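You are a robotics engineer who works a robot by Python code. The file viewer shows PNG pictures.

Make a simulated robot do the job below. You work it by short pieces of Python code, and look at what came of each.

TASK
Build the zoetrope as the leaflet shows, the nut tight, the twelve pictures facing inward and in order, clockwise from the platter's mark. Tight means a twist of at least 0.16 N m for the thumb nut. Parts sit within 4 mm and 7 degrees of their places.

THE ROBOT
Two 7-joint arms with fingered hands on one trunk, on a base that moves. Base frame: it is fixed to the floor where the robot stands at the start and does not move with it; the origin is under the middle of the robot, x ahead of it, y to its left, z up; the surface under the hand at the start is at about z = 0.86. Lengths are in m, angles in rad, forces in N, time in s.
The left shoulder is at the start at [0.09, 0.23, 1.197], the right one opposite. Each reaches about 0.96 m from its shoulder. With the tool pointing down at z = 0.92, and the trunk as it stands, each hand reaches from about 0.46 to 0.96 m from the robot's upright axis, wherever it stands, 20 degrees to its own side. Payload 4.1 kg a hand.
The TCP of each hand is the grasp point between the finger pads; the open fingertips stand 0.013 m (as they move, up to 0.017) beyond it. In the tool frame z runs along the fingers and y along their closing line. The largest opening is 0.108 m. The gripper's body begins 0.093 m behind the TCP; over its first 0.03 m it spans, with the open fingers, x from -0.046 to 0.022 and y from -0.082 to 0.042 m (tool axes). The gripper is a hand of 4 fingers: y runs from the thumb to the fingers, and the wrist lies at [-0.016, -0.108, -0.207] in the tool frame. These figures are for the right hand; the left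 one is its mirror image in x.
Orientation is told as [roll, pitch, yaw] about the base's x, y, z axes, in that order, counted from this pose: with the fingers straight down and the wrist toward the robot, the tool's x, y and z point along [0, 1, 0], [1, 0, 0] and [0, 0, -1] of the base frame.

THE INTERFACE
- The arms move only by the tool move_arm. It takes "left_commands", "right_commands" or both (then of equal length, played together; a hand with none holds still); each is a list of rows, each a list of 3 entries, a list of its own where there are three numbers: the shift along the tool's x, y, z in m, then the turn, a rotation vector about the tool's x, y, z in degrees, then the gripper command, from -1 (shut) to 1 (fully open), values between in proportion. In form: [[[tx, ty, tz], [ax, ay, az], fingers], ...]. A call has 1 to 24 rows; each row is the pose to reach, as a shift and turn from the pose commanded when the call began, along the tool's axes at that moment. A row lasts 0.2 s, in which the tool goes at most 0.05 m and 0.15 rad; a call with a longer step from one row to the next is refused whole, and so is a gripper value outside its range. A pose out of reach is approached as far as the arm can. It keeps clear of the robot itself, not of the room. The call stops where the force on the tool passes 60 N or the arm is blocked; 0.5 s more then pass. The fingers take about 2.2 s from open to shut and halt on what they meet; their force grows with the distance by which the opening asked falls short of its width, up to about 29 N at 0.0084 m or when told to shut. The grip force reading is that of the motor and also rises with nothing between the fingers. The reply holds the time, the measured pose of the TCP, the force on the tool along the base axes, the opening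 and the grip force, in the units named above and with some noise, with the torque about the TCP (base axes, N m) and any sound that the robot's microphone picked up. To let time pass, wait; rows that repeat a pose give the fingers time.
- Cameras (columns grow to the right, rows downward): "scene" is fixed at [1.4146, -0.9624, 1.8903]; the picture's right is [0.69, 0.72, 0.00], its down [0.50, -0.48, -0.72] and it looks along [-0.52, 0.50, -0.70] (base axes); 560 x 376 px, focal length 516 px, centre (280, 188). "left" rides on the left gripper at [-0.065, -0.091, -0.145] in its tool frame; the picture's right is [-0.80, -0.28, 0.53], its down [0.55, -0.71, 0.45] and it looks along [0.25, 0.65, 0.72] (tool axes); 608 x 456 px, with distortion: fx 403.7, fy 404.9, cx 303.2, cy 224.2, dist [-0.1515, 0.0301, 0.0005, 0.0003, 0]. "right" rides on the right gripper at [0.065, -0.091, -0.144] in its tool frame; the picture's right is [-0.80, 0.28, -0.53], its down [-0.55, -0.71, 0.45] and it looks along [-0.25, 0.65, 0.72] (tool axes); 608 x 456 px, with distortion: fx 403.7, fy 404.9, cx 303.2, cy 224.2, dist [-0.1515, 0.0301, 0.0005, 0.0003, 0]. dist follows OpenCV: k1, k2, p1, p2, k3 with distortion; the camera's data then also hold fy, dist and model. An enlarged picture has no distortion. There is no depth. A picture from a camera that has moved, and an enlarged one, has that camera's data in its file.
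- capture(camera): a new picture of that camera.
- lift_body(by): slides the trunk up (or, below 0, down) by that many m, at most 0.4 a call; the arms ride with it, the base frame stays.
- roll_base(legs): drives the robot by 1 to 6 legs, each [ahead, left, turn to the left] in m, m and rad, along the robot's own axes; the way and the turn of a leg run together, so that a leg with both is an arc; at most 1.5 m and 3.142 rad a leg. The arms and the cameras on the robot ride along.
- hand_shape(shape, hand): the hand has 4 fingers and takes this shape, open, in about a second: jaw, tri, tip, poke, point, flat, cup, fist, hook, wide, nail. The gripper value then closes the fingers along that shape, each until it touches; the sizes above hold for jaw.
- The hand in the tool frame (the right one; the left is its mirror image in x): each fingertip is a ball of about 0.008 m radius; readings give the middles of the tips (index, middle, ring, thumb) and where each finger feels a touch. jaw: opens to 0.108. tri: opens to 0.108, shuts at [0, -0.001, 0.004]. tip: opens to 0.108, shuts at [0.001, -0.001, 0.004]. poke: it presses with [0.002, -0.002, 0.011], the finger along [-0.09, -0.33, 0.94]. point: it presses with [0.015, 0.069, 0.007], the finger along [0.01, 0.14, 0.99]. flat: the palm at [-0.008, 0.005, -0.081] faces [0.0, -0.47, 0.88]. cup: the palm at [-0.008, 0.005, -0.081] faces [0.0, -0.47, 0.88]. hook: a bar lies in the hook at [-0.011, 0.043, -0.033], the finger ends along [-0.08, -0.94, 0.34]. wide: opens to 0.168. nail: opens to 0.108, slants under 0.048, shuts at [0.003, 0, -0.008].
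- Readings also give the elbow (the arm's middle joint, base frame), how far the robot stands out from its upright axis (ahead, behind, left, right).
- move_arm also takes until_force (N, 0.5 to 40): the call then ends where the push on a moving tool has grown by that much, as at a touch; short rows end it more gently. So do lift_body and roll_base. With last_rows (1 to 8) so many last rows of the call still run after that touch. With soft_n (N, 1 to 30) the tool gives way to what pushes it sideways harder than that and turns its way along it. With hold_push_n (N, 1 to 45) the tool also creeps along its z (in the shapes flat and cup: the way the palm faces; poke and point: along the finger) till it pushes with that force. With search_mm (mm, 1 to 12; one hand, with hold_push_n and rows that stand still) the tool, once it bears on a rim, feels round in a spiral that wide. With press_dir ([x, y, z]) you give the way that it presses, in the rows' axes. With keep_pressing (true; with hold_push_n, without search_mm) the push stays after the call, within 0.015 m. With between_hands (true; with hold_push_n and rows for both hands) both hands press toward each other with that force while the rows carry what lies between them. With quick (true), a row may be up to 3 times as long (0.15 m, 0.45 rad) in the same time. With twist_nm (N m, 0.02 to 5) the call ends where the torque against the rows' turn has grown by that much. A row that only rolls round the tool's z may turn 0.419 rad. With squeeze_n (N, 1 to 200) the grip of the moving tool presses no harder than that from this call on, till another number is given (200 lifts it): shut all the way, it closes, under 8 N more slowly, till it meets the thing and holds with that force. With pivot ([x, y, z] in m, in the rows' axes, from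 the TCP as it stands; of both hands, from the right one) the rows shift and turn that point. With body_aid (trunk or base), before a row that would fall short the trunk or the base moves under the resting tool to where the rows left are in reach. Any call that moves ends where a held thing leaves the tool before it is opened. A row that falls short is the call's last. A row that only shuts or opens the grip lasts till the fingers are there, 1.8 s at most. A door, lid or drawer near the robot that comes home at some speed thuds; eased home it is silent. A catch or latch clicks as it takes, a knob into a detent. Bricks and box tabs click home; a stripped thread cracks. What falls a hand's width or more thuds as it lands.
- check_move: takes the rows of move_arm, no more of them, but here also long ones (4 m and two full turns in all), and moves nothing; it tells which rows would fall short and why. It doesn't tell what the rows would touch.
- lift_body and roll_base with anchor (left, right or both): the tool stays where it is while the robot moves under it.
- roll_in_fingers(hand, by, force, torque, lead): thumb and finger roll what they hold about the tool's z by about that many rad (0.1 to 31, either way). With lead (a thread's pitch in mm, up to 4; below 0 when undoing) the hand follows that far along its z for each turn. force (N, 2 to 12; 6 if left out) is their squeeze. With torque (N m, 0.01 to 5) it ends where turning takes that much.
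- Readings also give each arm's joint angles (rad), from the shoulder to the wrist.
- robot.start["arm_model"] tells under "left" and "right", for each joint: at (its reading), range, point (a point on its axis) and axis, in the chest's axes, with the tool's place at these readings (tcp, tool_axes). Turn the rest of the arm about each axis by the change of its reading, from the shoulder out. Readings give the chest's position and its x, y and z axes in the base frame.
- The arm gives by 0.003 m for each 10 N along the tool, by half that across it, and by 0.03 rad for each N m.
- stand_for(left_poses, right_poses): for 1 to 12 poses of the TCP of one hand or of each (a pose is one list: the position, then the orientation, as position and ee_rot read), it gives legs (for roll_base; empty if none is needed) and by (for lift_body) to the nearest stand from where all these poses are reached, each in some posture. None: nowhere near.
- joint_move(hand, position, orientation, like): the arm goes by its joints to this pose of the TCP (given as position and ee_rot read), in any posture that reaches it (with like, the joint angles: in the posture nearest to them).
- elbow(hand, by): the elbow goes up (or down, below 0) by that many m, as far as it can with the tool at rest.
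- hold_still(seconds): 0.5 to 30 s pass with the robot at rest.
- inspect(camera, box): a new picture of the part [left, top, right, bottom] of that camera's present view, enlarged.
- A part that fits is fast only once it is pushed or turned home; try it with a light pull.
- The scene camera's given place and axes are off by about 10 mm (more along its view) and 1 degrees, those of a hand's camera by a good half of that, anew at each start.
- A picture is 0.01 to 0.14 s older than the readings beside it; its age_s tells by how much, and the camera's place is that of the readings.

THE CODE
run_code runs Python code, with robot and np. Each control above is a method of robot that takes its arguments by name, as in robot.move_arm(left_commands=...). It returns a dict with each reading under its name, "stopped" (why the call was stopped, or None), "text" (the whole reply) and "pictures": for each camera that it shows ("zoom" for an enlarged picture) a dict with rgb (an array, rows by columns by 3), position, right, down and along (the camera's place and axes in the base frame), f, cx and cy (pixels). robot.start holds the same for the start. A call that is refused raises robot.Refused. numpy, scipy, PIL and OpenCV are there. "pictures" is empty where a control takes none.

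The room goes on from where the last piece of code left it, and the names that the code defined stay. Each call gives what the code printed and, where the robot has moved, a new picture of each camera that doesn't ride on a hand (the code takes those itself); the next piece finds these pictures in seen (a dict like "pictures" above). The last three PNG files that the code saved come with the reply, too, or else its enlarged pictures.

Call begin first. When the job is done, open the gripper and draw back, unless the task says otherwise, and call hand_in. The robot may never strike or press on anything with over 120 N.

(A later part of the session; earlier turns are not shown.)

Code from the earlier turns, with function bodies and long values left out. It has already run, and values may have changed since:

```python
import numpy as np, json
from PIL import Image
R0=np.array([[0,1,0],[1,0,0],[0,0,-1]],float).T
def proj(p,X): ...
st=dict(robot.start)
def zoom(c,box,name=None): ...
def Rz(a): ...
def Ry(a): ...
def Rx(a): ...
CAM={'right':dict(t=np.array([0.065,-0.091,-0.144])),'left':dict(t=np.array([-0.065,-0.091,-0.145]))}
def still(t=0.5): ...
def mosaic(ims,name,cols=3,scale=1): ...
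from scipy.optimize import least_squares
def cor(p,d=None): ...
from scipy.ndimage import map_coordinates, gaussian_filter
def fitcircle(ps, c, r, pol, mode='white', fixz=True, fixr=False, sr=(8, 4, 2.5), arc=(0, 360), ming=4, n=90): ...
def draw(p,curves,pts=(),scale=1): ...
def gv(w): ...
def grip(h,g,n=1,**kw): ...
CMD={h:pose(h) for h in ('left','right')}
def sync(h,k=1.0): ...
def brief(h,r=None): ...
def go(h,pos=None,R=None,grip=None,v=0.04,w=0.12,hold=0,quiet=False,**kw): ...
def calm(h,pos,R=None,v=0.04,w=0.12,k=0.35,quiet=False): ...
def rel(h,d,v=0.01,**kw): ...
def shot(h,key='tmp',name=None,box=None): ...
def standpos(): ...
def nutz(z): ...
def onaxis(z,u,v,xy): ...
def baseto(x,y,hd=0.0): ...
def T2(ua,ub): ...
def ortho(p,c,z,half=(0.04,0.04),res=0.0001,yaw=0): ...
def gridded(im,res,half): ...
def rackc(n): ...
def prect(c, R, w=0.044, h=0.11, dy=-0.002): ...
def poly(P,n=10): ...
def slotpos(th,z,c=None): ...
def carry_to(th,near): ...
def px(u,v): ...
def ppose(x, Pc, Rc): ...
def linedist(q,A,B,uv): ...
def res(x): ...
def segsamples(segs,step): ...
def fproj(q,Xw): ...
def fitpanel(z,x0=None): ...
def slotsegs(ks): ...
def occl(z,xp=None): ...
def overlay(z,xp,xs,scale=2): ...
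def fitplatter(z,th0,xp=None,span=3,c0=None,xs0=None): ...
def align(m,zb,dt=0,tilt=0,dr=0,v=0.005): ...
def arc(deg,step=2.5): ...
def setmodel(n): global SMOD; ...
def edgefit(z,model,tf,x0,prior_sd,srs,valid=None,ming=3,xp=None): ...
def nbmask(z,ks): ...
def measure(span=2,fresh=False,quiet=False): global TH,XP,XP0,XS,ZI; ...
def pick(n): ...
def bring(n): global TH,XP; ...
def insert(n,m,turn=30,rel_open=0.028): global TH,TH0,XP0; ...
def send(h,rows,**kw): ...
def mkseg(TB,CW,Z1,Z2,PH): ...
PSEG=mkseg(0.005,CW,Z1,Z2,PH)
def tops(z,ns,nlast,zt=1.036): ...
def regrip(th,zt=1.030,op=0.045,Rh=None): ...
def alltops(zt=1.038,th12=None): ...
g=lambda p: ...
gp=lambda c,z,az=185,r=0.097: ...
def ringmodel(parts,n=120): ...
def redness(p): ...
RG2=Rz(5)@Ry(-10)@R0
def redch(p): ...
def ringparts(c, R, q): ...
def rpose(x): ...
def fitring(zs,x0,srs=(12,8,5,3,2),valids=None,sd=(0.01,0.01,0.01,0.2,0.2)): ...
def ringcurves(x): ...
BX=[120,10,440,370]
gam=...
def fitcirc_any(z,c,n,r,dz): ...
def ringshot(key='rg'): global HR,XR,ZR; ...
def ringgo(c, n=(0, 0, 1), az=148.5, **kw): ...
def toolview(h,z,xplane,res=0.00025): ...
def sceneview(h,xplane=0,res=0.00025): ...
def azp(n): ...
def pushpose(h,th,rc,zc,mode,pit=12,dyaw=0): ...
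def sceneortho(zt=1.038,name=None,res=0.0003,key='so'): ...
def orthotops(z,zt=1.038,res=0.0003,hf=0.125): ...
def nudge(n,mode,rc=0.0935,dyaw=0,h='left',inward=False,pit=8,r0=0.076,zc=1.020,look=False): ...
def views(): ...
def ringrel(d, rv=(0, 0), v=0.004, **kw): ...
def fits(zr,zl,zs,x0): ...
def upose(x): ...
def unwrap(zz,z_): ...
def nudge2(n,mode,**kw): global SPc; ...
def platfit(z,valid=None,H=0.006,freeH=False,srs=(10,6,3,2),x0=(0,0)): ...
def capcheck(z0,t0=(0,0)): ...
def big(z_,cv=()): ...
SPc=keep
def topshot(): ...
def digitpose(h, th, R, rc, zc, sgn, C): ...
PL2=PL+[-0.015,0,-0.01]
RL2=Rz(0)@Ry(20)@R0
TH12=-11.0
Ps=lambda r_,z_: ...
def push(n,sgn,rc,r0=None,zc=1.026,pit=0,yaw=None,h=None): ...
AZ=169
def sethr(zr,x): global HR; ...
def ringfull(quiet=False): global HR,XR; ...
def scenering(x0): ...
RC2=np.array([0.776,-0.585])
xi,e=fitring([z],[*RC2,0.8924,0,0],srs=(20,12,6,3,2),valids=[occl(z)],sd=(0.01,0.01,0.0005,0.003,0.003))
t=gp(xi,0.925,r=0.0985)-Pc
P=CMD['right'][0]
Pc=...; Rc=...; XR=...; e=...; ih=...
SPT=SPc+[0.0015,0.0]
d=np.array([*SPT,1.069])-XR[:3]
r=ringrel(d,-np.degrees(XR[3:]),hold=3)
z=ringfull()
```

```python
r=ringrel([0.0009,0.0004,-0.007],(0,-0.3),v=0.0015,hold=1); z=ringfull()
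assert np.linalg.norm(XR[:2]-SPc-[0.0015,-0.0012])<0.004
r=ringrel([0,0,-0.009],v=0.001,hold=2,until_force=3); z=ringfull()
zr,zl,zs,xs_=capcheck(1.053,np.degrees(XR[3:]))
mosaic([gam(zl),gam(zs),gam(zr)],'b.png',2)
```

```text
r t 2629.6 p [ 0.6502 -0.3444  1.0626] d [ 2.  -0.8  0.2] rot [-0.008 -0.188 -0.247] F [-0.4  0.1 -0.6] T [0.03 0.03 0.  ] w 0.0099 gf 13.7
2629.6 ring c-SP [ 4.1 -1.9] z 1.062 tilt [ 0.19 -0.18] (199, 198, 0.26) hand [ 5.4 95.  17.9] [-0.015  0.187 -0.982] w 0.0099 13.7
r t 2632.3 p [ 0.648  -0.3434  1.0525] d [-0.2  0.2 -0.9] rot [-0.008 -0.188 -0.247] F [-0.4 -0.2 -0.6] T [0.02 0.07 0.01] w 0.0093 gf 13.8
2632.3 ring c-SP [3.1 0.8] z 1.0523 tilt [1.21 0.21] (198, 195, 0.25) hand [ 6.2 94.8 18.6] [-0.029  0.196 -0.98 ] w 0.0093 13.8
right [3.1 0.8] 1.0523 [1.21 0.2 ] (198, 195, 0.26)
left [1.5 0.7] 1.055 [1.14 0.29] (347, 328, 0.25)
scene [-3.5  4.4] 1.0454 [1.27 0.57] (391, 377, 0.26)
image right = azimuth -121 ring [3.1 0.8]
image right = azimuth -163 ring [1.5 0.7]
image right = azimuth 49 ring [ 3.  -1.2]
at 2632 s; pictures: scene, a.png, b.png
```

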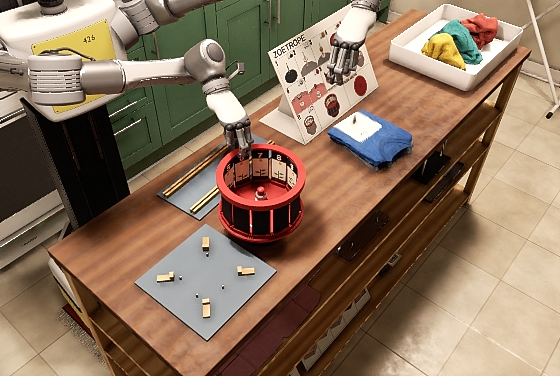

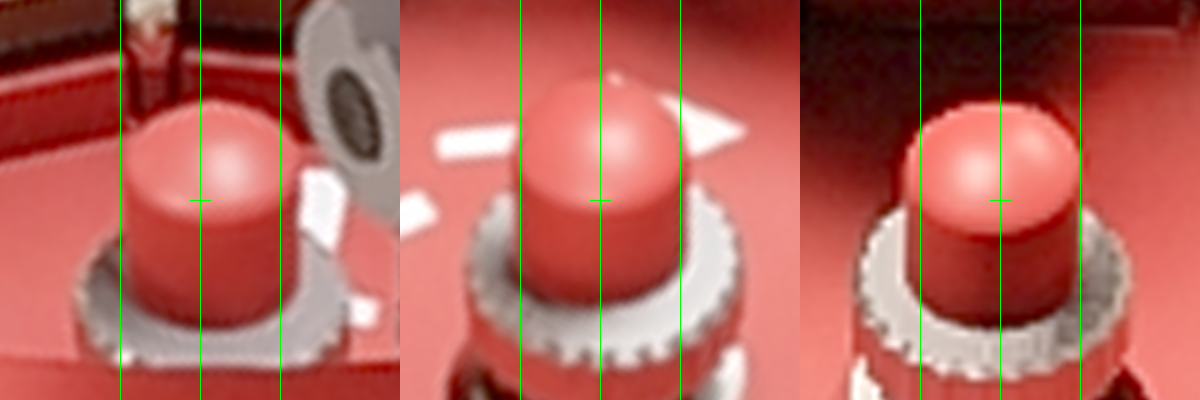

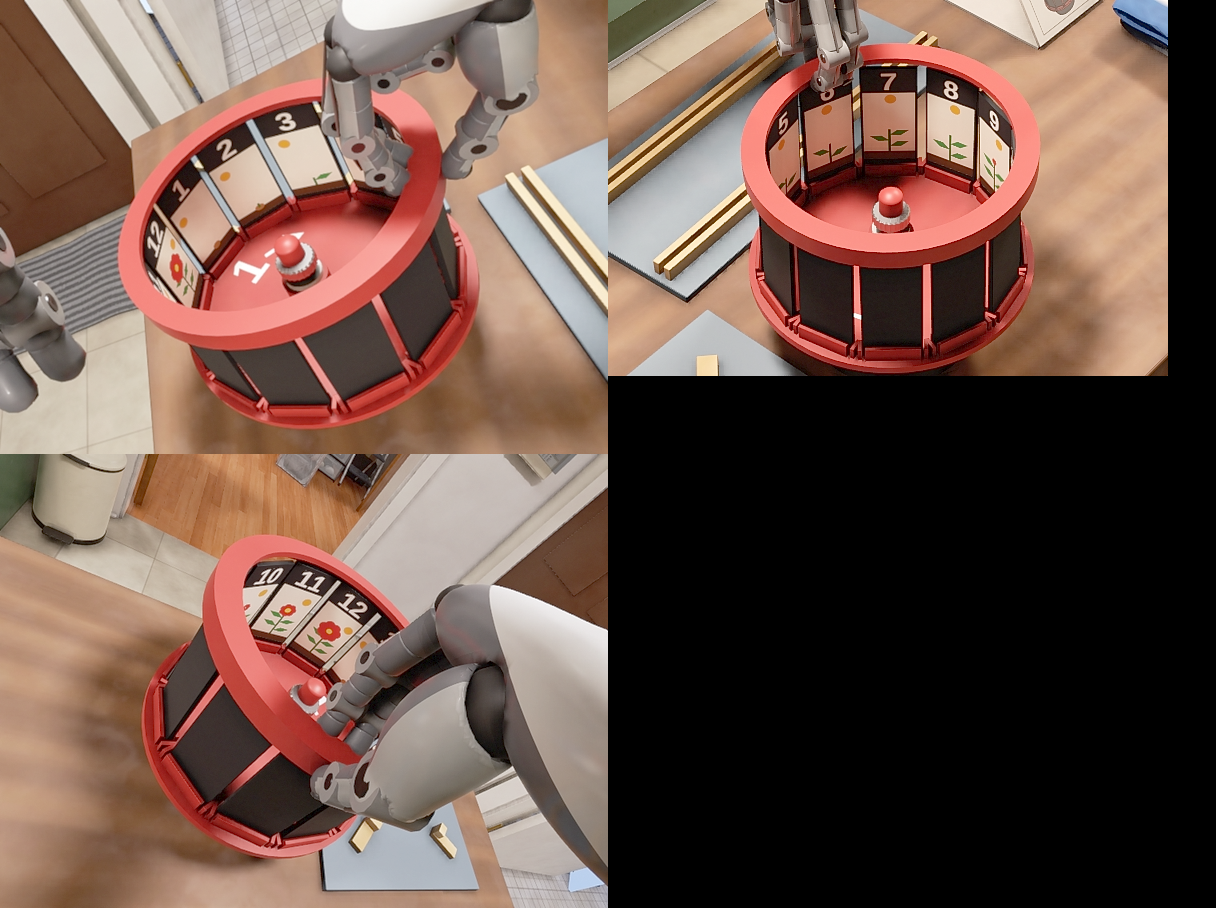

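```python
r=ringrel([0.0002,-0.0014,-0.001],(-1.1,-0.2),v=0.001,hold=2); z=ringfull()
for k in range(4):
    r=ringrel([0,0,-0.0015],v=0.0005,hold=2,quiet=True); still(1.0); brief('right'); z=ringfull()
    if st['right_contact_force'][2]>0.2 or st['right_torque'][1]<0.0: break
zr,zl,zs,xs_=capcheck(1.049,np.degrees(XR[3:]))
mosaic([gam(zl),gam(zs),gam(zr)],'b.png',2)
```

```text
r t 2633.8 p [ 0.6503 -0.3459  1.0508] d [ 1.9 -0.9 -0.9] rot [-0.026 -0.201 -0.243] F [-0.9 -0.6  0.1] T [ 0.    0.04 -0.01] w 0.0093 gf 14.3
2633.8 ring c-SP [ 2.4 -3.7] z 1.0505 tilt [0.07 0.02] (199, 191, 0.24) hand [ 6.2 94.4 18.2] [-0.028  0.198 -0.98 ] w 0.0093 14.3
r t 2636.5 p [ 0.6493 -0.3452  1.0492] d [ 0.9 -0.2 -1. ] rot [-0.026 -0.201 -0.244] F [ 0.3  0.4 -0.5] T [0.01 0.05 0.  ] w 0.0094 gf 14.0
2636.5 ring c-SP [ 0.4 -2.6] z 1.051 tilt [-0.07 -0.15] (198, 189, 0.24) hand [ 5.  94.1 17.9] [-0.028  0.197 -0.98 ] w 0.0094 14.0
r t 2639.2 p [ 0.6498 -0.346   1.0487] d [ 1.4 -1.   0. ] rot [-0.026 -0.201 -0.244] F [-0.1 -1.1 -0.8] T [ 0.01  0.04 -0.01] w 0.0097 gf 14.3
2639.2 ring c-SP [ 3.7 -3. ] z 1.0478 tilt [0.12 0.06] (194, 184, 0.23) hand [ 5.  94.2 18.5] [-0.029  0.2   -0.979] w 0.0097 14.3
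r t 2641.9 p [ 0.6495 -0.3444  1.0471] d [ 1.1  0.6 -0.1] rot [-0.026 -0.201 -0.244] F [-0.2  0.4 -0.5] T [ 0.    0.07 -0.02] w 0.0093 gf 14.4
2641.9 ring c-SP [ 3.2 -1.5] z 1.0488 tilt [-0.34 -0.55] (193, 183, 0.24) hand [ 5.1 94.2 17.3] [-0.024  0.189 -0.982] w 0.0093 14.4
r t 2644.6 p [ 0.6494 -0.3448  1.0455] d [ 1.   0.2 -0.2] rot [-0.026 -0.201 -0.244] F [0.4 0.7 0.1] T [0.   0.04 0.01] w 0.0093 gf 13.7
2644.6 ring c-SP [ 1.8 -2.8] z 1.0484 tilt [-0.55 -1.04] (195, 186, 0.21) hand [ 5.1 93.9 15.6] [-0.022  0.178 -0.984] w 0.0093 13.7
right [ 1.6 -2.8] 1.0484 [-0.52 -1.03] (194, 185, 0.22)
left [ 1.2 -2.7] 1.0508 [-0.53 -1.21] (349, 329, 0.24)
scene [-4.2  1.2] 1.0407 [-0.38 -0.93] (395, 376, 0.24)
image right = azimuth -122 ring [ 1.6 -2.8]
image right = azimuth -163 ring [ 1.2 -2.7]
image right = azimuth 49 ring [-3.5 -2.6]
at 2645 s; pictures: scene, a.png, b.png
```

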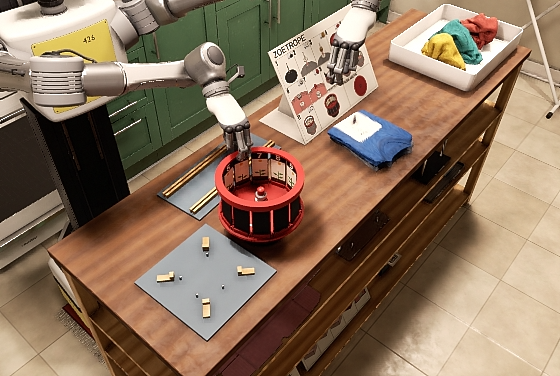

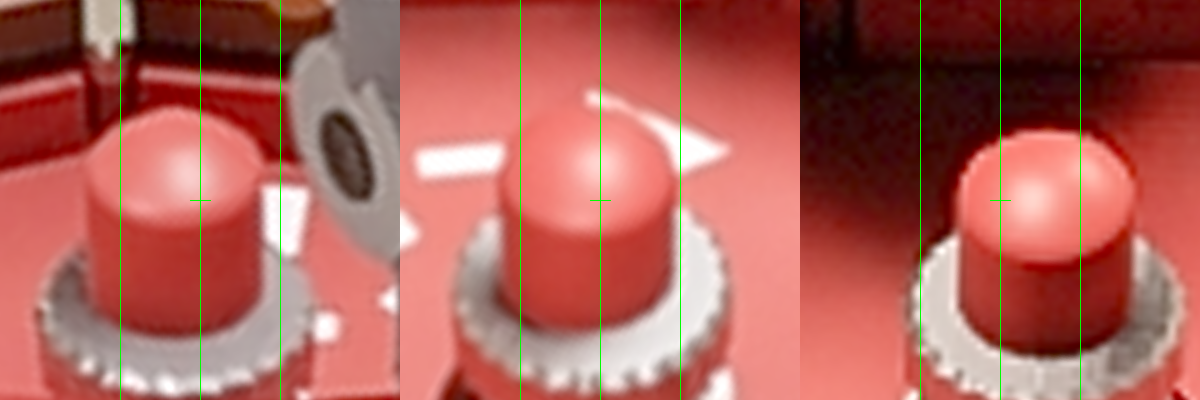

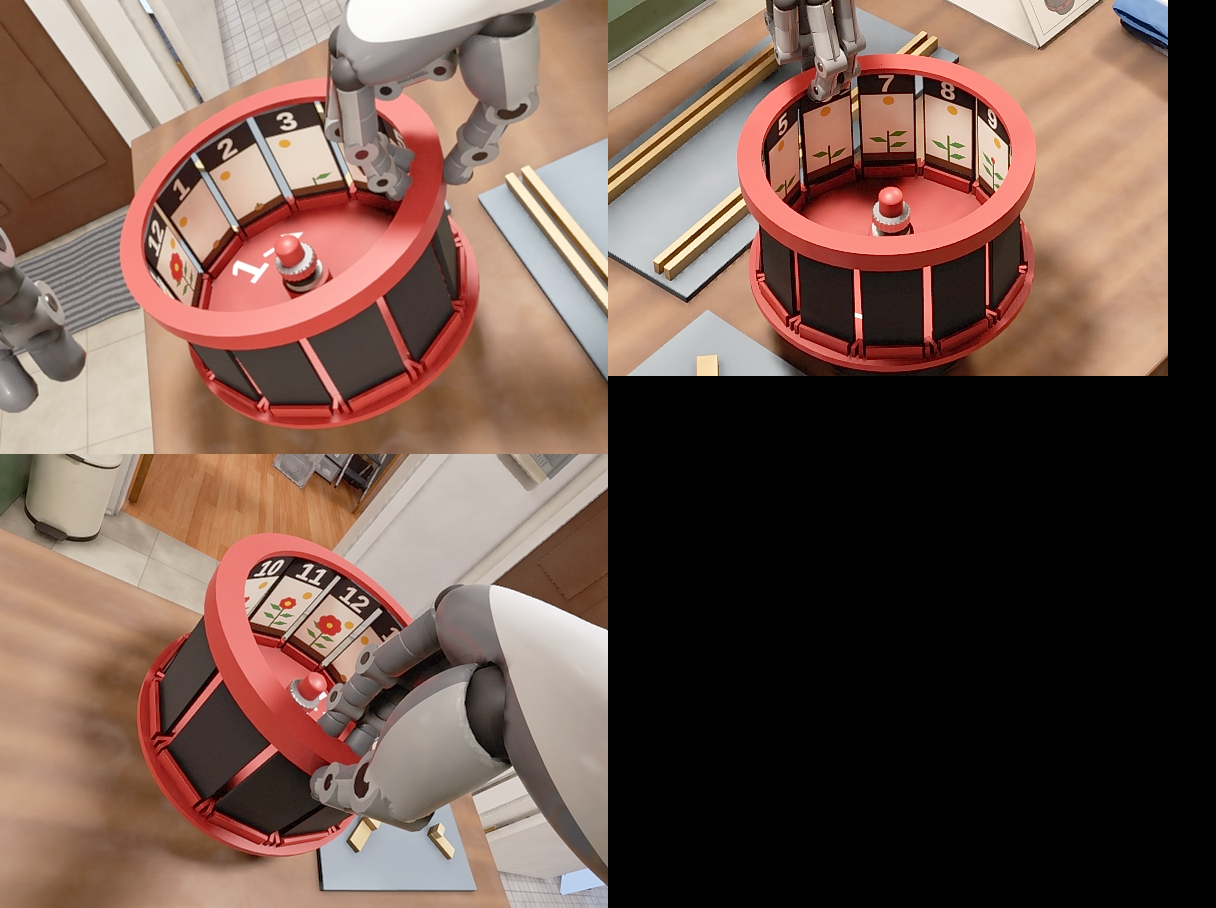

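```python
r=ringrel([0,0,0.004],v=0.001,hold=1)
r=ringrel([0.0002,0.0018,0],v=0.0006,hold=2); z=ringfull()
r=ringrel([0,0,-0.004],v=0.0007,hold=2); z=ringfull()
for k in range(3):
    r=ringrel([0,0,-0.0010],v=0.0005,hold=2,quiet=True); still(1.5); brief('right'); z=ringfull()
    if st['right_contact_force'][2]>0.5: break
zr,zl,zs,xs_=capcheck(1.048,np.degrees(XR[3:]))
mosaic([gam(zl),gam(zs),gam(zr)],'b.png',2)
```

```text
r t 2646.3 p [ 0.6491 -0.3451  1.0488] d [ 0.7 -0.1 -0.9] rot [-0.026 -0.201 -0.243] F [-0.1 -0.7  0.1] T [0.01 0.04 0.01] w 0.0093 gf 13.8
r t 2648.8 p [ 0.6507 -0.343   1.0486] d [ 2.1  0.2 -1.1] rot [-0.026 -0.201 -0.243] F [-0.2 -0.2 -0.5] T [0.06 0.05 0.04] w 0.0093 gf 13.9
2648.8 ring c-SP [ 0.2 -0.3] z 1.0501 tilt [ 0.21 -0.49] (196, 188, 0.26) hand [ 5.1 93.7 17.1] [-0.029  0.192 -0.981] w 0.0093 13.9
r t 2651.6 p [ 0.6477 -0.3436  1.0457] d [-0.9 -0.4  0. ] rot [-0.026 -0.201 -0.244] F [-0.7  0.6  1.3] T [ 0.01  0.05 -0.04] w 0.0093 gf 14.1
2651.6 ring c-SP [ 0.3 -1.8] z 1.0477 tilt [-0.75 -1.16] (195, 184, 0.24) hand [ 5.1 94.1 15.7] [-0.019  0.177 -0.984] w 0.0093 14.1
r t 2654.4 p [ 0.6481 -0.344   1.0444] d [-0.5 -0.8 -0.3] rot [-0.026 -0.201 -0.244] F [0.5 0.1 2.9] T [-0.04  0.07 -0.01] w 0.0093 gf 13.9
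2654.4 ring c-SP [ 1.8 -1.3] z 1.0486 tilt [-0.89 -1.47] (194, 183, 0.25) hand [ 5.1 94.3 14.8] [-0.018  0.171 -0.985] w 0.0093 13.9
right [ 1.8 -1.3] 1.0487 [-0.89 -1.47] (194, 183, 0.25)
left [ 0.4 -0.9] 1.0508 [-0.84 -1.66] (348, 330, 0.24)
scene [-5.  3.] 1.0408 [-0.73 -1.29] (394, 378, 0.25)
image right = azimuth -122 ring [ 1.8 -1.3]
image right = azimuth -163 ring [ 0.4 -0.9]
image right = azimuth 49 ring [-4.6 -0.2]
at 2654 s; pictures: scene, a.png, b.png
```

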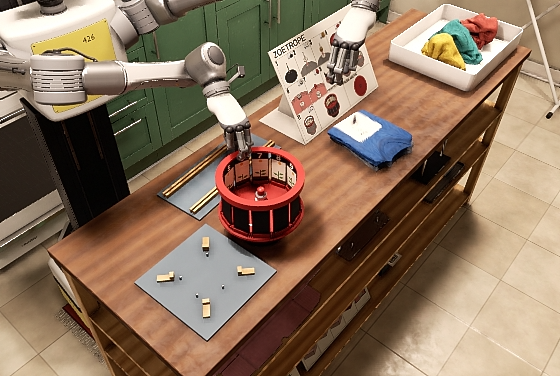

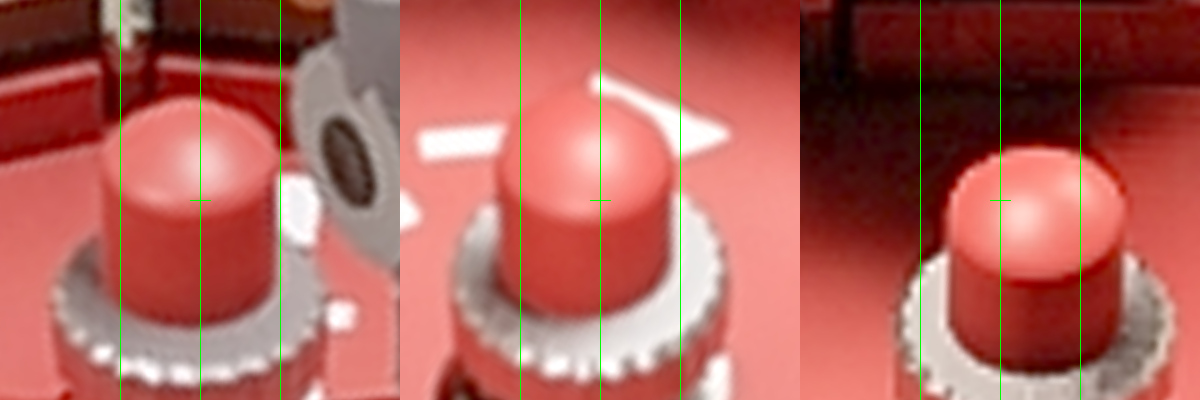

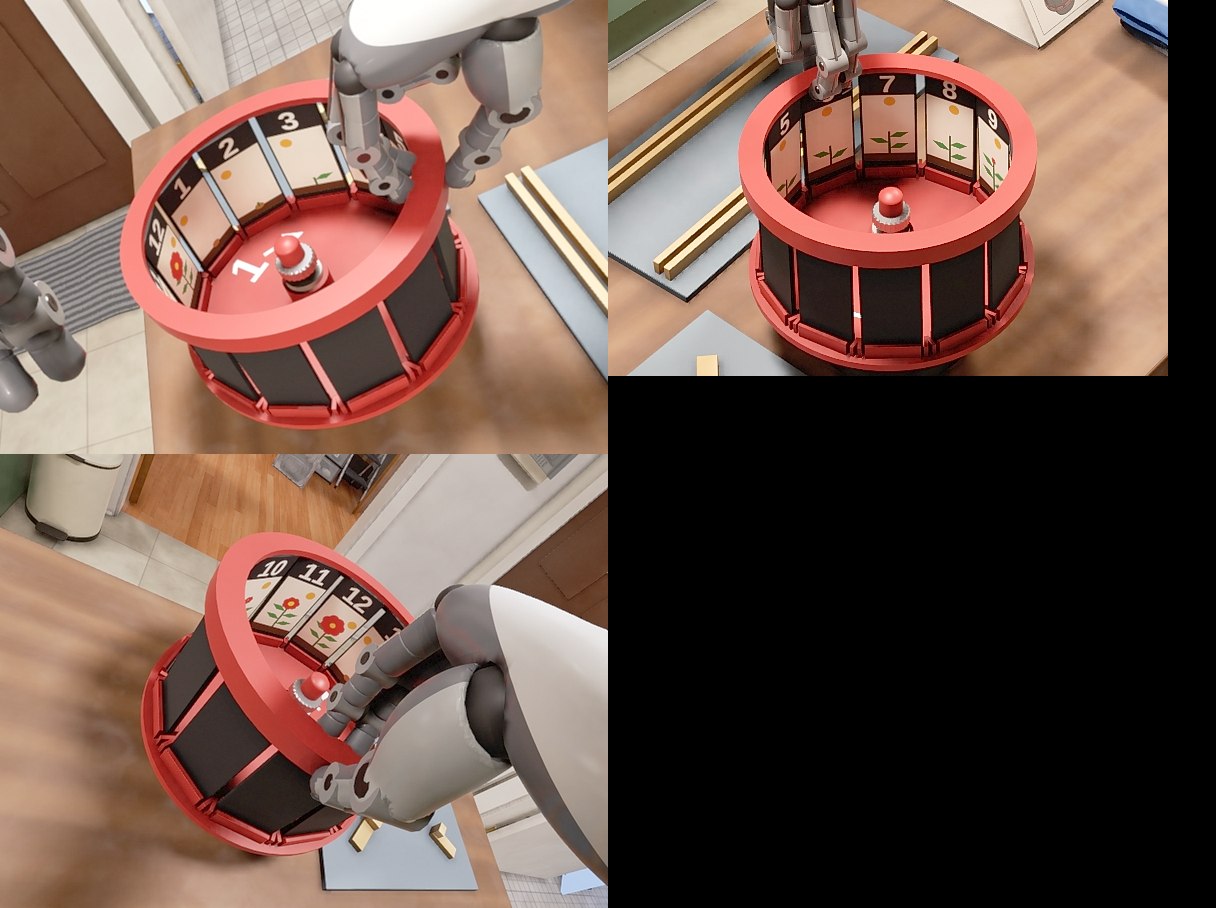

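```python
r=ringrel([0,0,0.0009],v=0.0005,hold=2)
gs=np.linspace(gv(0.010),gv(0.034),10)
r=send('right',[[[0,0,0],[0,0,0],float(g_)] for g_ in gs]); brief('right'); print(r.get('right_touch'))
r=rel('right',[0,0,0.03],v=0.003,hold=1); r=rel('right',[0,0,0.07],v=0.015,quiet=True)
pl=shot('left','t'); u,v=proj(cor(pl),[*SPc,1.01])[0]; zl=shot('left','vl',None,[max(u-140,0),max(v-125,0),min(u+140,608),max(v-125,0)+250])
x,e=fitring([zl],[*SPT,1.050,0,0]); print('left',((x[:2]-SPc)*1000).round(1),x[2].round(4),np.degrees(x[3:]).round(2),e)
sc=cor(robot.capture(camera='scene')['pictures']['scene']); u,v=proj(sc,[*SPc,1.005])[0]; zs=zoom('scene',[u-84,v-56,u+84,v+56])
r=go('left',[0.64,-0.08,1.22],Rz(-45)@R0,v=0.03,quiet=True)
calm('right',PL2,RL2,v=0.03)
z2=shot('right','top2',None,[5,130,290,400]); x,e=fitring([z2],[*SPT,1.049,0,0]); print('top',((x[:2]-SPc)*1000).round(1),x[2].round(4),np.degrees(x[3:]).round(2),e)
Image.fromarray(orthotops(z2,1.043)).save('a.png'); Image.fromarray(big(zl)).save('b.png'); Image.fromarray(big(zs)).save('c.png')
```

```text
r t 2655.7 p [ 0.6479 -0.3442  1.0446] d [-0.7 -1.  -1. ] rot [-0.026 -0.201 -0.244] F [0.  0.6 1.5] T [0.01 0.05 0.03] w 0.0093 gf 13.8
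r t 2658.9 p [ 0.648  -0.3442  1.0441] d [-0.6 -1.  -1.5] rot [-0.026 -0.203 -0.244] F [-0.4  0.   0. ] T [0.03 0.   0.03] w 0.0343 gf 0.0
None
r t 2661.4 p [ 0.649  -0.3444  1.0758] d [ 0.4 -1.2  0.2] rot [-0.026 -0.203 -0.243] F [ 0.5  0.5 -0.3] T [ 0.02 -0.03  0.01] w 0.0343 gf 0.1
left [ 1.1 -1.5] 1.0504 [-0.33 -0.13] (383, 371, 0.25)
r t 2667.1 p [ 0.7479 -0.4267  1.223 ] d [ 3.3 -0.3  1. ] rot [ 0.004  0.342 -0.001] F [-0.5 -0.4 -0.2] T [ 0.02  0.01 -0.02] w 0.0347 gf 0.0
top [ 0.8 -2. ] 1.0459 [-1.23 -3.05] (360, 288, 0.34)
at 2667 s; pictures: scene, a.png, b.png, c.png
```

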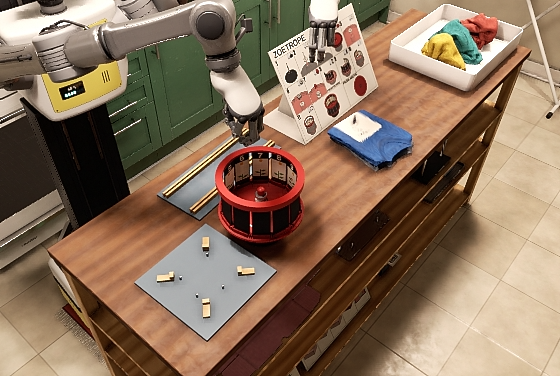

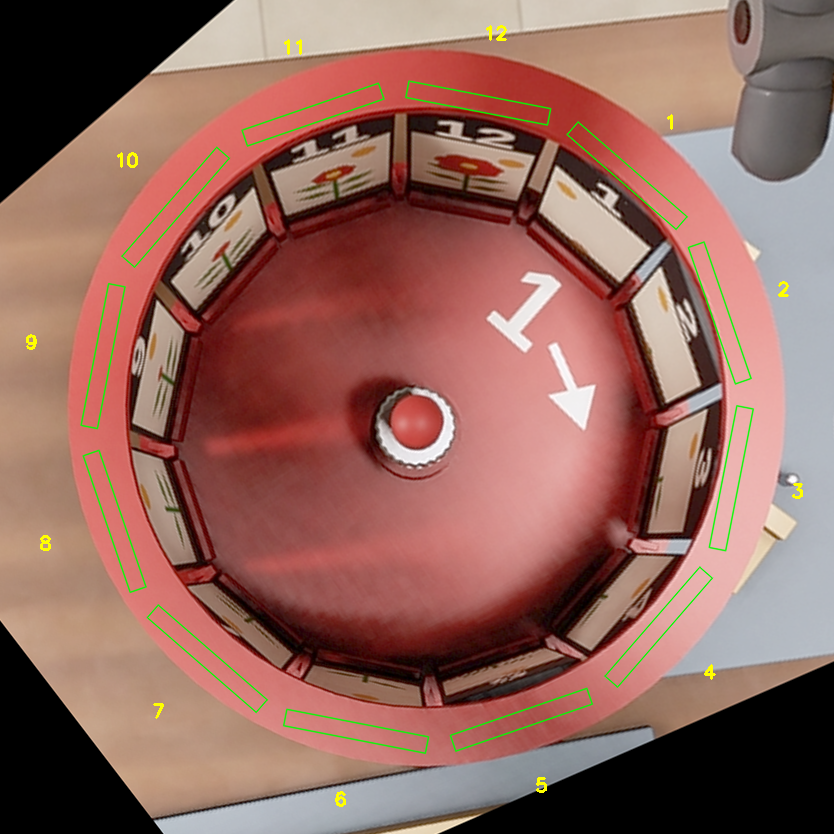

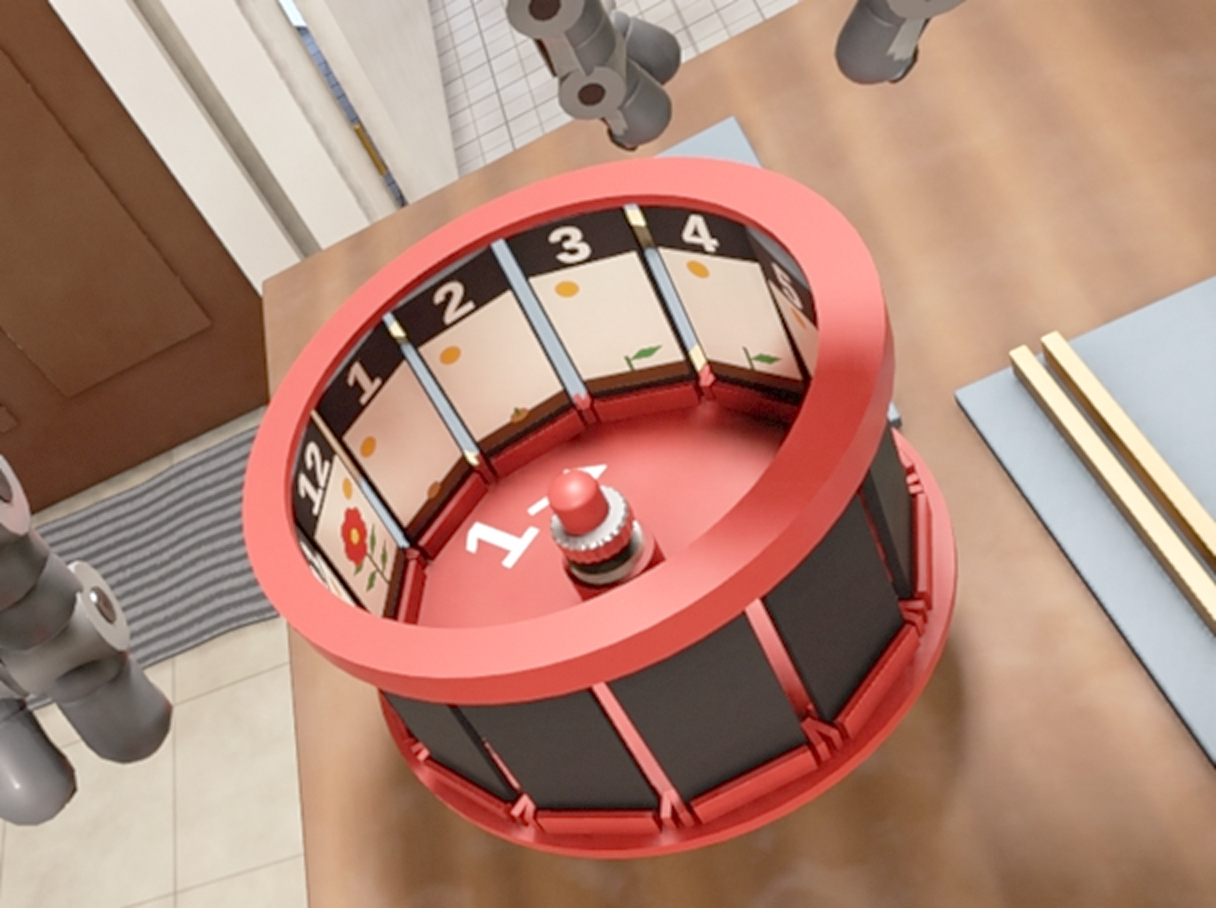

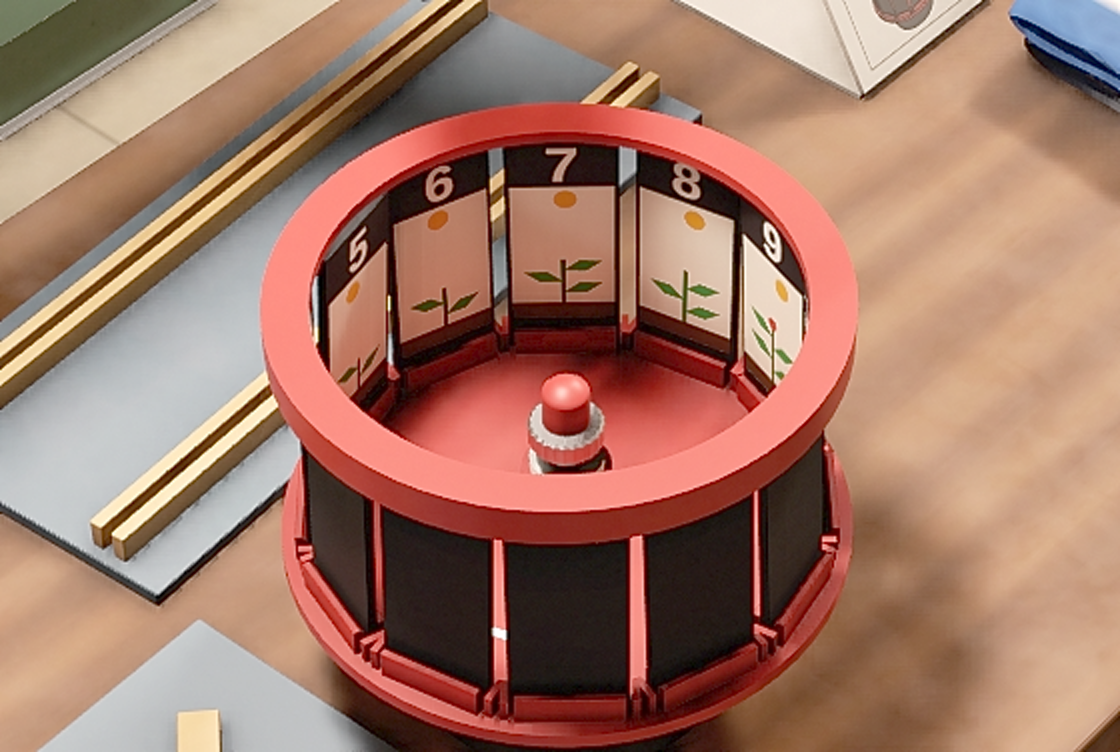

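```python
print([(np.round(a,4),np.round(b,4),c_) for a,b,_,c_ in PSEG])
def survey(z,zw=1.018,show=True):
    global TH12
    q=cor(z); gR=gaussian_filter(z['rgb'][...,0].astype(float),0.7); gW=gaussian_filter(z['rgb'].astype(float)[...,1],0.7)
    samp=lambda G_,Pw:map_coordinates(G_,fproj(q,Pw.reshape(-1,3)).T[::-1],order=1,cval=np.nan).reshape(Pw.shape[:-1])
    def prof(G_,th,C,z_,rs,ts):
        e,t=Rz(th)[:,0],Rz(th)[:,1]; Pw=np.array([*C,z_])+rs[:,None,None]*e+ts[None,:,None]*t; return np.median(samp(G_,Pw),1)
    # platter centre from the tops of the inner slot walls (red inside, dark picture foot outside)
    rs=np.arange(0.086,0.098,0.0001); W=[]
    for n in range(1,13):
        p=prof(gR,azp(n),SPc,0.9445,rs,np.linspace(-0.016,0.016,17)); W.append(rs[np.nanargmin(np.gradient(p))])
    A=np.array([[*Rz(azp(n))[:2,0],1] for n in range(1,13)]); so=least_squares(lambda y:(A@y-W)*1000,[0,0,0.092],loss='cauchy',f_scale=0.3,x_scale=0.001); C=SPc+so.x[:2]
    print('slots centre-SP',(so.x[:2]*1000).round(1),'r',so.x[2].round(4),'res',so.fun.round(1))
    cap,e=fitcircle([z],[*C,0.986],0.0131,1,mode='white',sr=(10,6,3),fixr=False); print('nut-SP',((cap[:2]-SPc)*1000).round(1),cap[3].round(4),e)
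    out=[]
    for n in range(1,13):
        rs=np.arange(0.080,0.099,0.0001); ts=np.r_[np.linspace(-0.018,-0.013,5),np.linspace(0.013,0.018,5)]; p=prof(gW,azp(n),C,zw,rs,ts); g_=np.gradient(p); k=np.nanargmin(g_)
        out.append((rs[k]-0.0942)*1000*(1.043-0.934)/(zw-0.934))
    print('top offsets mm',dict(zip(range(1,13),np.round(out,1).tolist())))
    xo,e=fitcircle([z],[*C,1.049],0.0885,-1,mode='R',sr=(14,8,4,2)); print('ring inner centre - slots',((xo[:2]-C)*1000).round(1),xo[3].round(4),e)
    xo,e=fitcircle([z],[*C,1.049],0.1062,1,mode='red',sr=(14,8,4,2)); print('ring outer centre - slots',((xo[:2]-C)*1000).round(1),xo[3].round(4),e)
    if show:
        cv=[]
        for n,o in zip(range(1,13),out):
            S=Rz(azp(n)); r_=0.0942+o/1000*(zw-0.934)/0.109; cv.append(np.array([[*C,zw]+S@[r_,s*0.019,0] for s in(1,-1)])); cv.append(np.array([[*C,0.9445]+S@[so.x[2],s*0.019,0] for s in(1,-1)]))
        Image.fromarray(big(z,cv)).save('a.png')
    return np.array(out),C
out,Cs=survey(z2)
```

```text
[(array([0.0216, 0.0025, 0.004 ]), array([0.0216, 0.0025, 0.0992]), 0), (array([ 0.0196, -0.0025,  0.1032]), array([-0.0196, -0.0025,  0.1032]), 0), (array([-0.0216, -0.0025,  0.05  ]), array([-0.0216, -0.0025,  0.1002]), 0), (array([ 0.0204, -0.0025,  0.0233]), array([ 0.0204, -0.0025,  0.0792]), 1), (array([-0.0204, -0.0025,  0.05  ]), array([-0.0204, -0.0025,  0.0792]), 1), (array([ 0.0194, -0.0025,  0.0213]), array([ 0.008 , -0.0025,  0.0213]), 1), (array([ 0.0194, -0.0025,  0.0812]), array([-0.0194, -0.0025,  0.0812]), 1)]
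slots centre-SP [0.6 0.3] r 0.0928 res [-1.5 -1.1  0.1  3.9 -4.4 -0.  -5.3  4.6 -4.6 -3.6  0.1  4.5]
nut-SP [ 2.5 -0.8] 0.0132 (90, 0.232)
top offsets mm {1: -2.6, 2: -3.9, 3: -3.6, 4: -4.0, 5: -10.3, 6: -7.3, 7: -8.3, 8: -6.7, 9: -7.3, 10: -7.4, 11: -4.2, 12: -3.5}
ring inner centre - slots [ 1.5 -2.8] 0.0886 (79, 0.085)
ring outer centre - slots [ 1.5 -2.9] 0.1057 (90, 0.055)
at 2667 s; pictures: a.png
```

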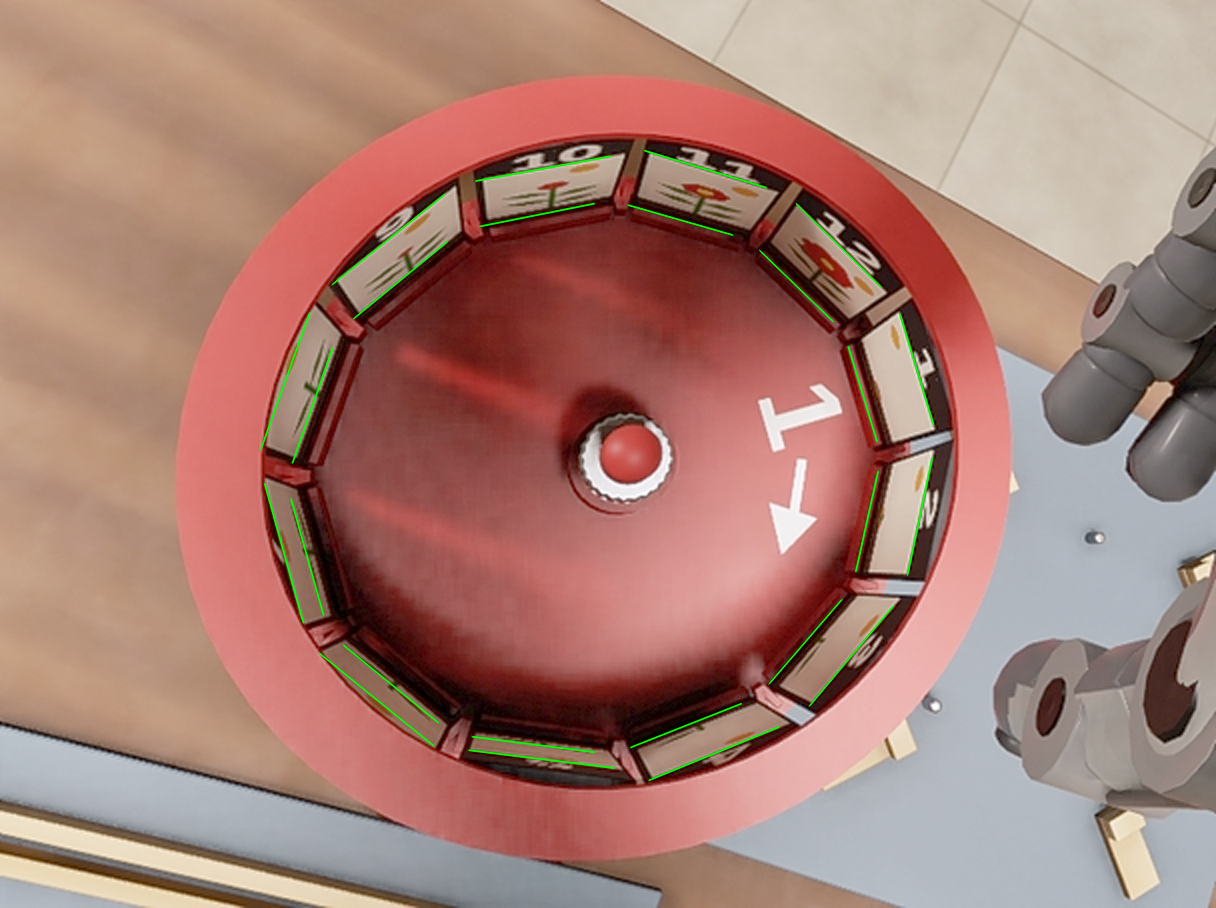

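```python
from scipy.optimize import minimize
d_=np.array([(150-303.2)/403.7,(290-224.2)/404.9,1.]); d_/=np.linalg.norm(d_); dt_=CAM['right']['R']@d_
so=minimize(lambda a:(Rx(a[1])@Ry(a[0])@R0@dt_)[2],[20,0]); RT=Rx(so.x[1])@Ry(so.x[0])@R0; PT_=np.array([SPc[0]+0.001,SPc[1],1.325])-RT@CAM['right']['t']; print(so.x,PT_)
def survey(z,zw=1.021,zb=0.9575,show='a.png'):
    q=cor(z); gW=gaussian_filter(z['rgb'].astype(float)[...,1],0.6)
    samp=lambda G_,Pw:map_coordinates(G_,fproj(q,Pw.reshape(-1,3)).T[::-1],order=1,cval=np.nan).reshape(Pw.shape[:-1])
    ts=np.r_[np.linspace(-0.018,-0.013,5),np.linspace(0.013,0.018,5)]
    def prof(th,C,z_,rs):
        e,t=Rz(th)[:,0],Rz(th)[:,1]; return np.median(samp(gW,np.array([*C,z_])+rs[:,None,None]*e+ts[None,:,None]*t),1)
    rb=[];rt=[]
    for n in range(1,13):
        rs=np.arange(0.086,0.102,0.0001); rb.append(rs[np.nanargmax(np.gradient(prof(azp(n),SPc,zb,rs)))])
        rs=np.arange(0.080,0.102,0.0001); rt.append(rs[np.nanargmin(np.gradient(prof(azp(n),SPc,zw,rs)))])
    rb,rt=np.array(rb),np.array(rt); rf=rb+(rt-rb)*(0.940-zb)/(zw-zb); rtop=rb+(rt-rb)*(1.044-zb)/(zw-zb)
    A=np.array([[*Rz(azp(n))[:2,0],1] for n in range(1,13)]); so=least_squares(lambda y:(A@y-rf)*1000,[0,0,0.094],loss='cauchy',f_scale=0.4,x_scale=0.001); C=SPc+so.x[:2]
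    cap,e=fitcircle([z],[*C,0.986],0.0131,1,mode='white',sr=(14,8,3)); Cn=cap[:2]
    print('feet centre-SP',(so.x[:2]*1000).round(1),'r',so.x[2].round(4),'res',so.fun.round(1),'nut-SP',((Cn-SPc)*1000).round(1),'cam',(q['position']-[*SPc,0]).round(3))
    out=(rtop-A[:,:2]@(Cn-SPc)-0.0940)*1000; print('top offsets (nut frame) mm',dict(zip(range(1,13),np.round(out,1).tolist())))
    xo,e=fitcircle([z],[*Cn,1.049],0.0885,-1,mode='R',sr=(16,8,4,2)); print('ring centre - nut',((xo[:2]-Cn)*1000).round(1),'- feet',((xo[:2]-C)*1000).round(1),xo[3].round(4),e)
    cv=[]
    for n in range(1,13):
        S=Rz(azp(n)); cv+=[np.array([[*SPc,z_]+S@[r_,s*0.019,0] for s in(1,-1)]) for r_,z_ in((rb[n-1],zb),(rt[n-1],zw))]
    if show: Image.fromarray(big(z,cv)).save(show)
    return out
def toplook():
    P=CMD['right'][0]
    if P[2]<1.12: go('right',[P[0],P[1],1.125],None,v=0.015,quiet=True)
    r=go('right',PT_,RT,v=0.02,hold=3,quiet=True); assert not r['stopped']
    return shot('right','top2',None,[5,140,300,440])
z2=toplook(); out=survey(z2)
```

```text
[23.2814  1.8325] [ 0.769  -0.4215  1.1546]
feet centre-SP [ 1.3 -1.2] r 0.0927 res [ 0.  -0.1  0.3  0.  -0.1  0.1 -0.2  0.   0.1  0.   0.  -0.1] nut-SP [ 1.4 -0.2] cam [-0.005  0.004  1.337]
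top offsets (nut frame) mm {1: -6.1, 2: -7.0, 3: -4.9, 4: -3.8, 5: -8.5, 6: -2.3, 7: -5.3, 8: -2.6, 9: -6.4, 10: -8.3, 11: -6.5, 12: -7.0}
ring centre - nut [-0.4 -1.9] - feet [-0.3 -0.9] 0.0886 (81, 0.058)
at 2669 s; pictures: scene, a.png
```

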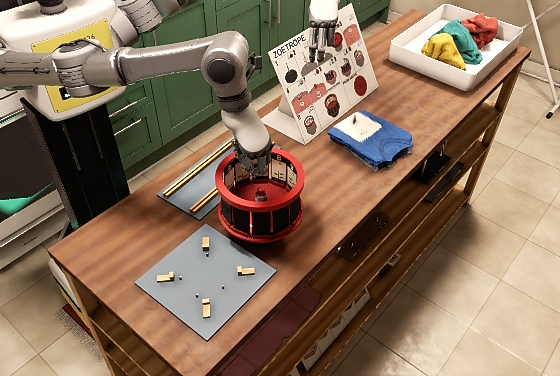

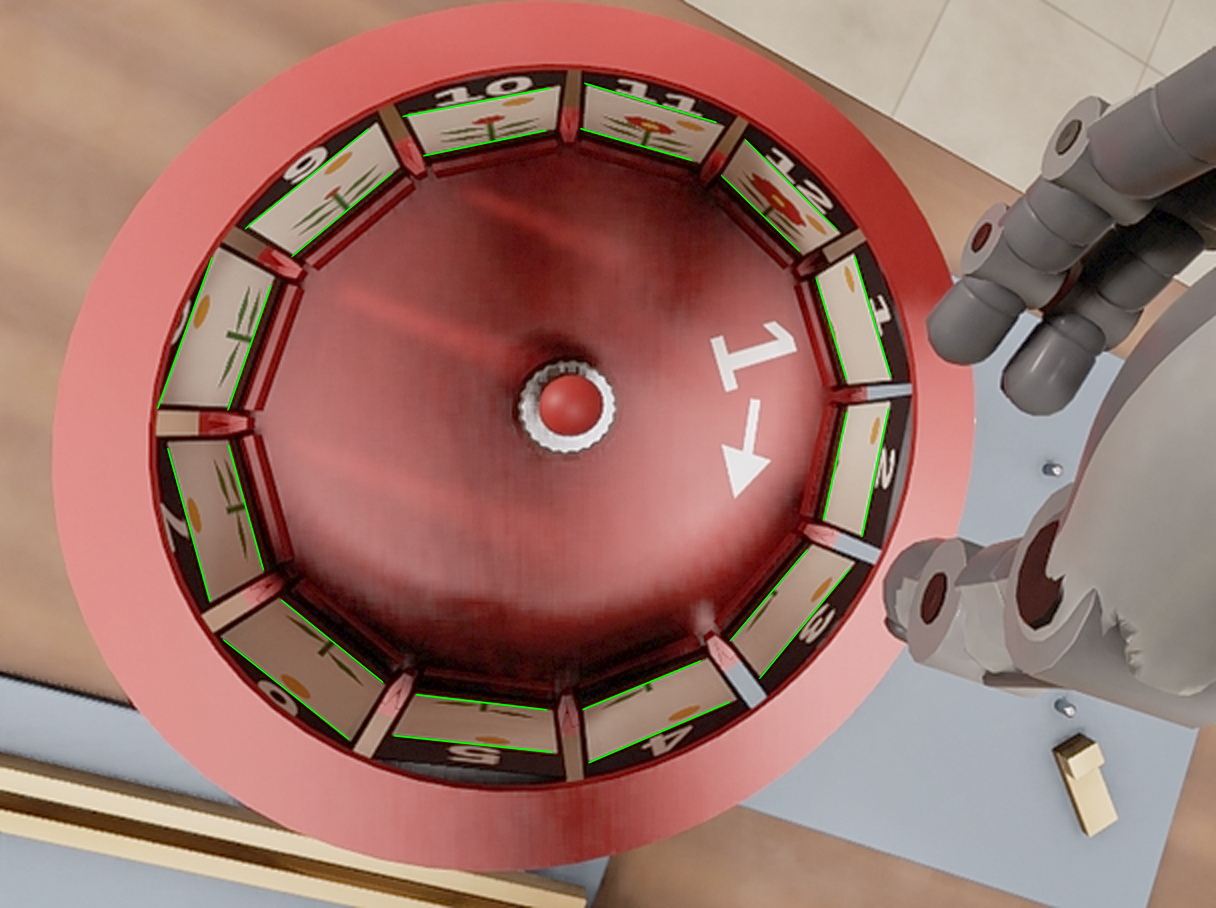

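```python
grip('right',gv(0.048),1); CR=SPc+[0.0010,-0.0005]
r=go('right',[0.70,-0.40,1.14],Rz(15)@Ry(15)@R0,v=0.025,quiet=True)
push(5,+1,0.0938,r0=0.075,zc=1.024,pit=15)
z2=toplook(); out=survey(z2)
```

```text
5 right radial err mm 0.7 F [0.0, -0.3, 0.0] dt 9.9
feet centre-SP [ 1.2 -0.9] r 0.0927 res [ 0.1 -0.1  0.3  0.  -0.6  0.1 -0.2 -0.   0.1  0.2 -0.3 -0.2] nut-SP [1.2 0.1] cam [-0.008  0.008  1.337]
top offsets (nut frame) mm {1: -6.3, 2: -7.2, 3: -5.0, 4: -3.9, 5: 0.4, 6: -2.2, 7: -5.0, 8: -2.5, 9: -6.3, 10: -8.3, 11: -7.0, 12: -7.2}
ring centre - nut [-0.5 -1.8] - feet [-0.6 -0.7] 0.0886 (80, 0.056)
at 2684 s; pictures: scene, a.png
```

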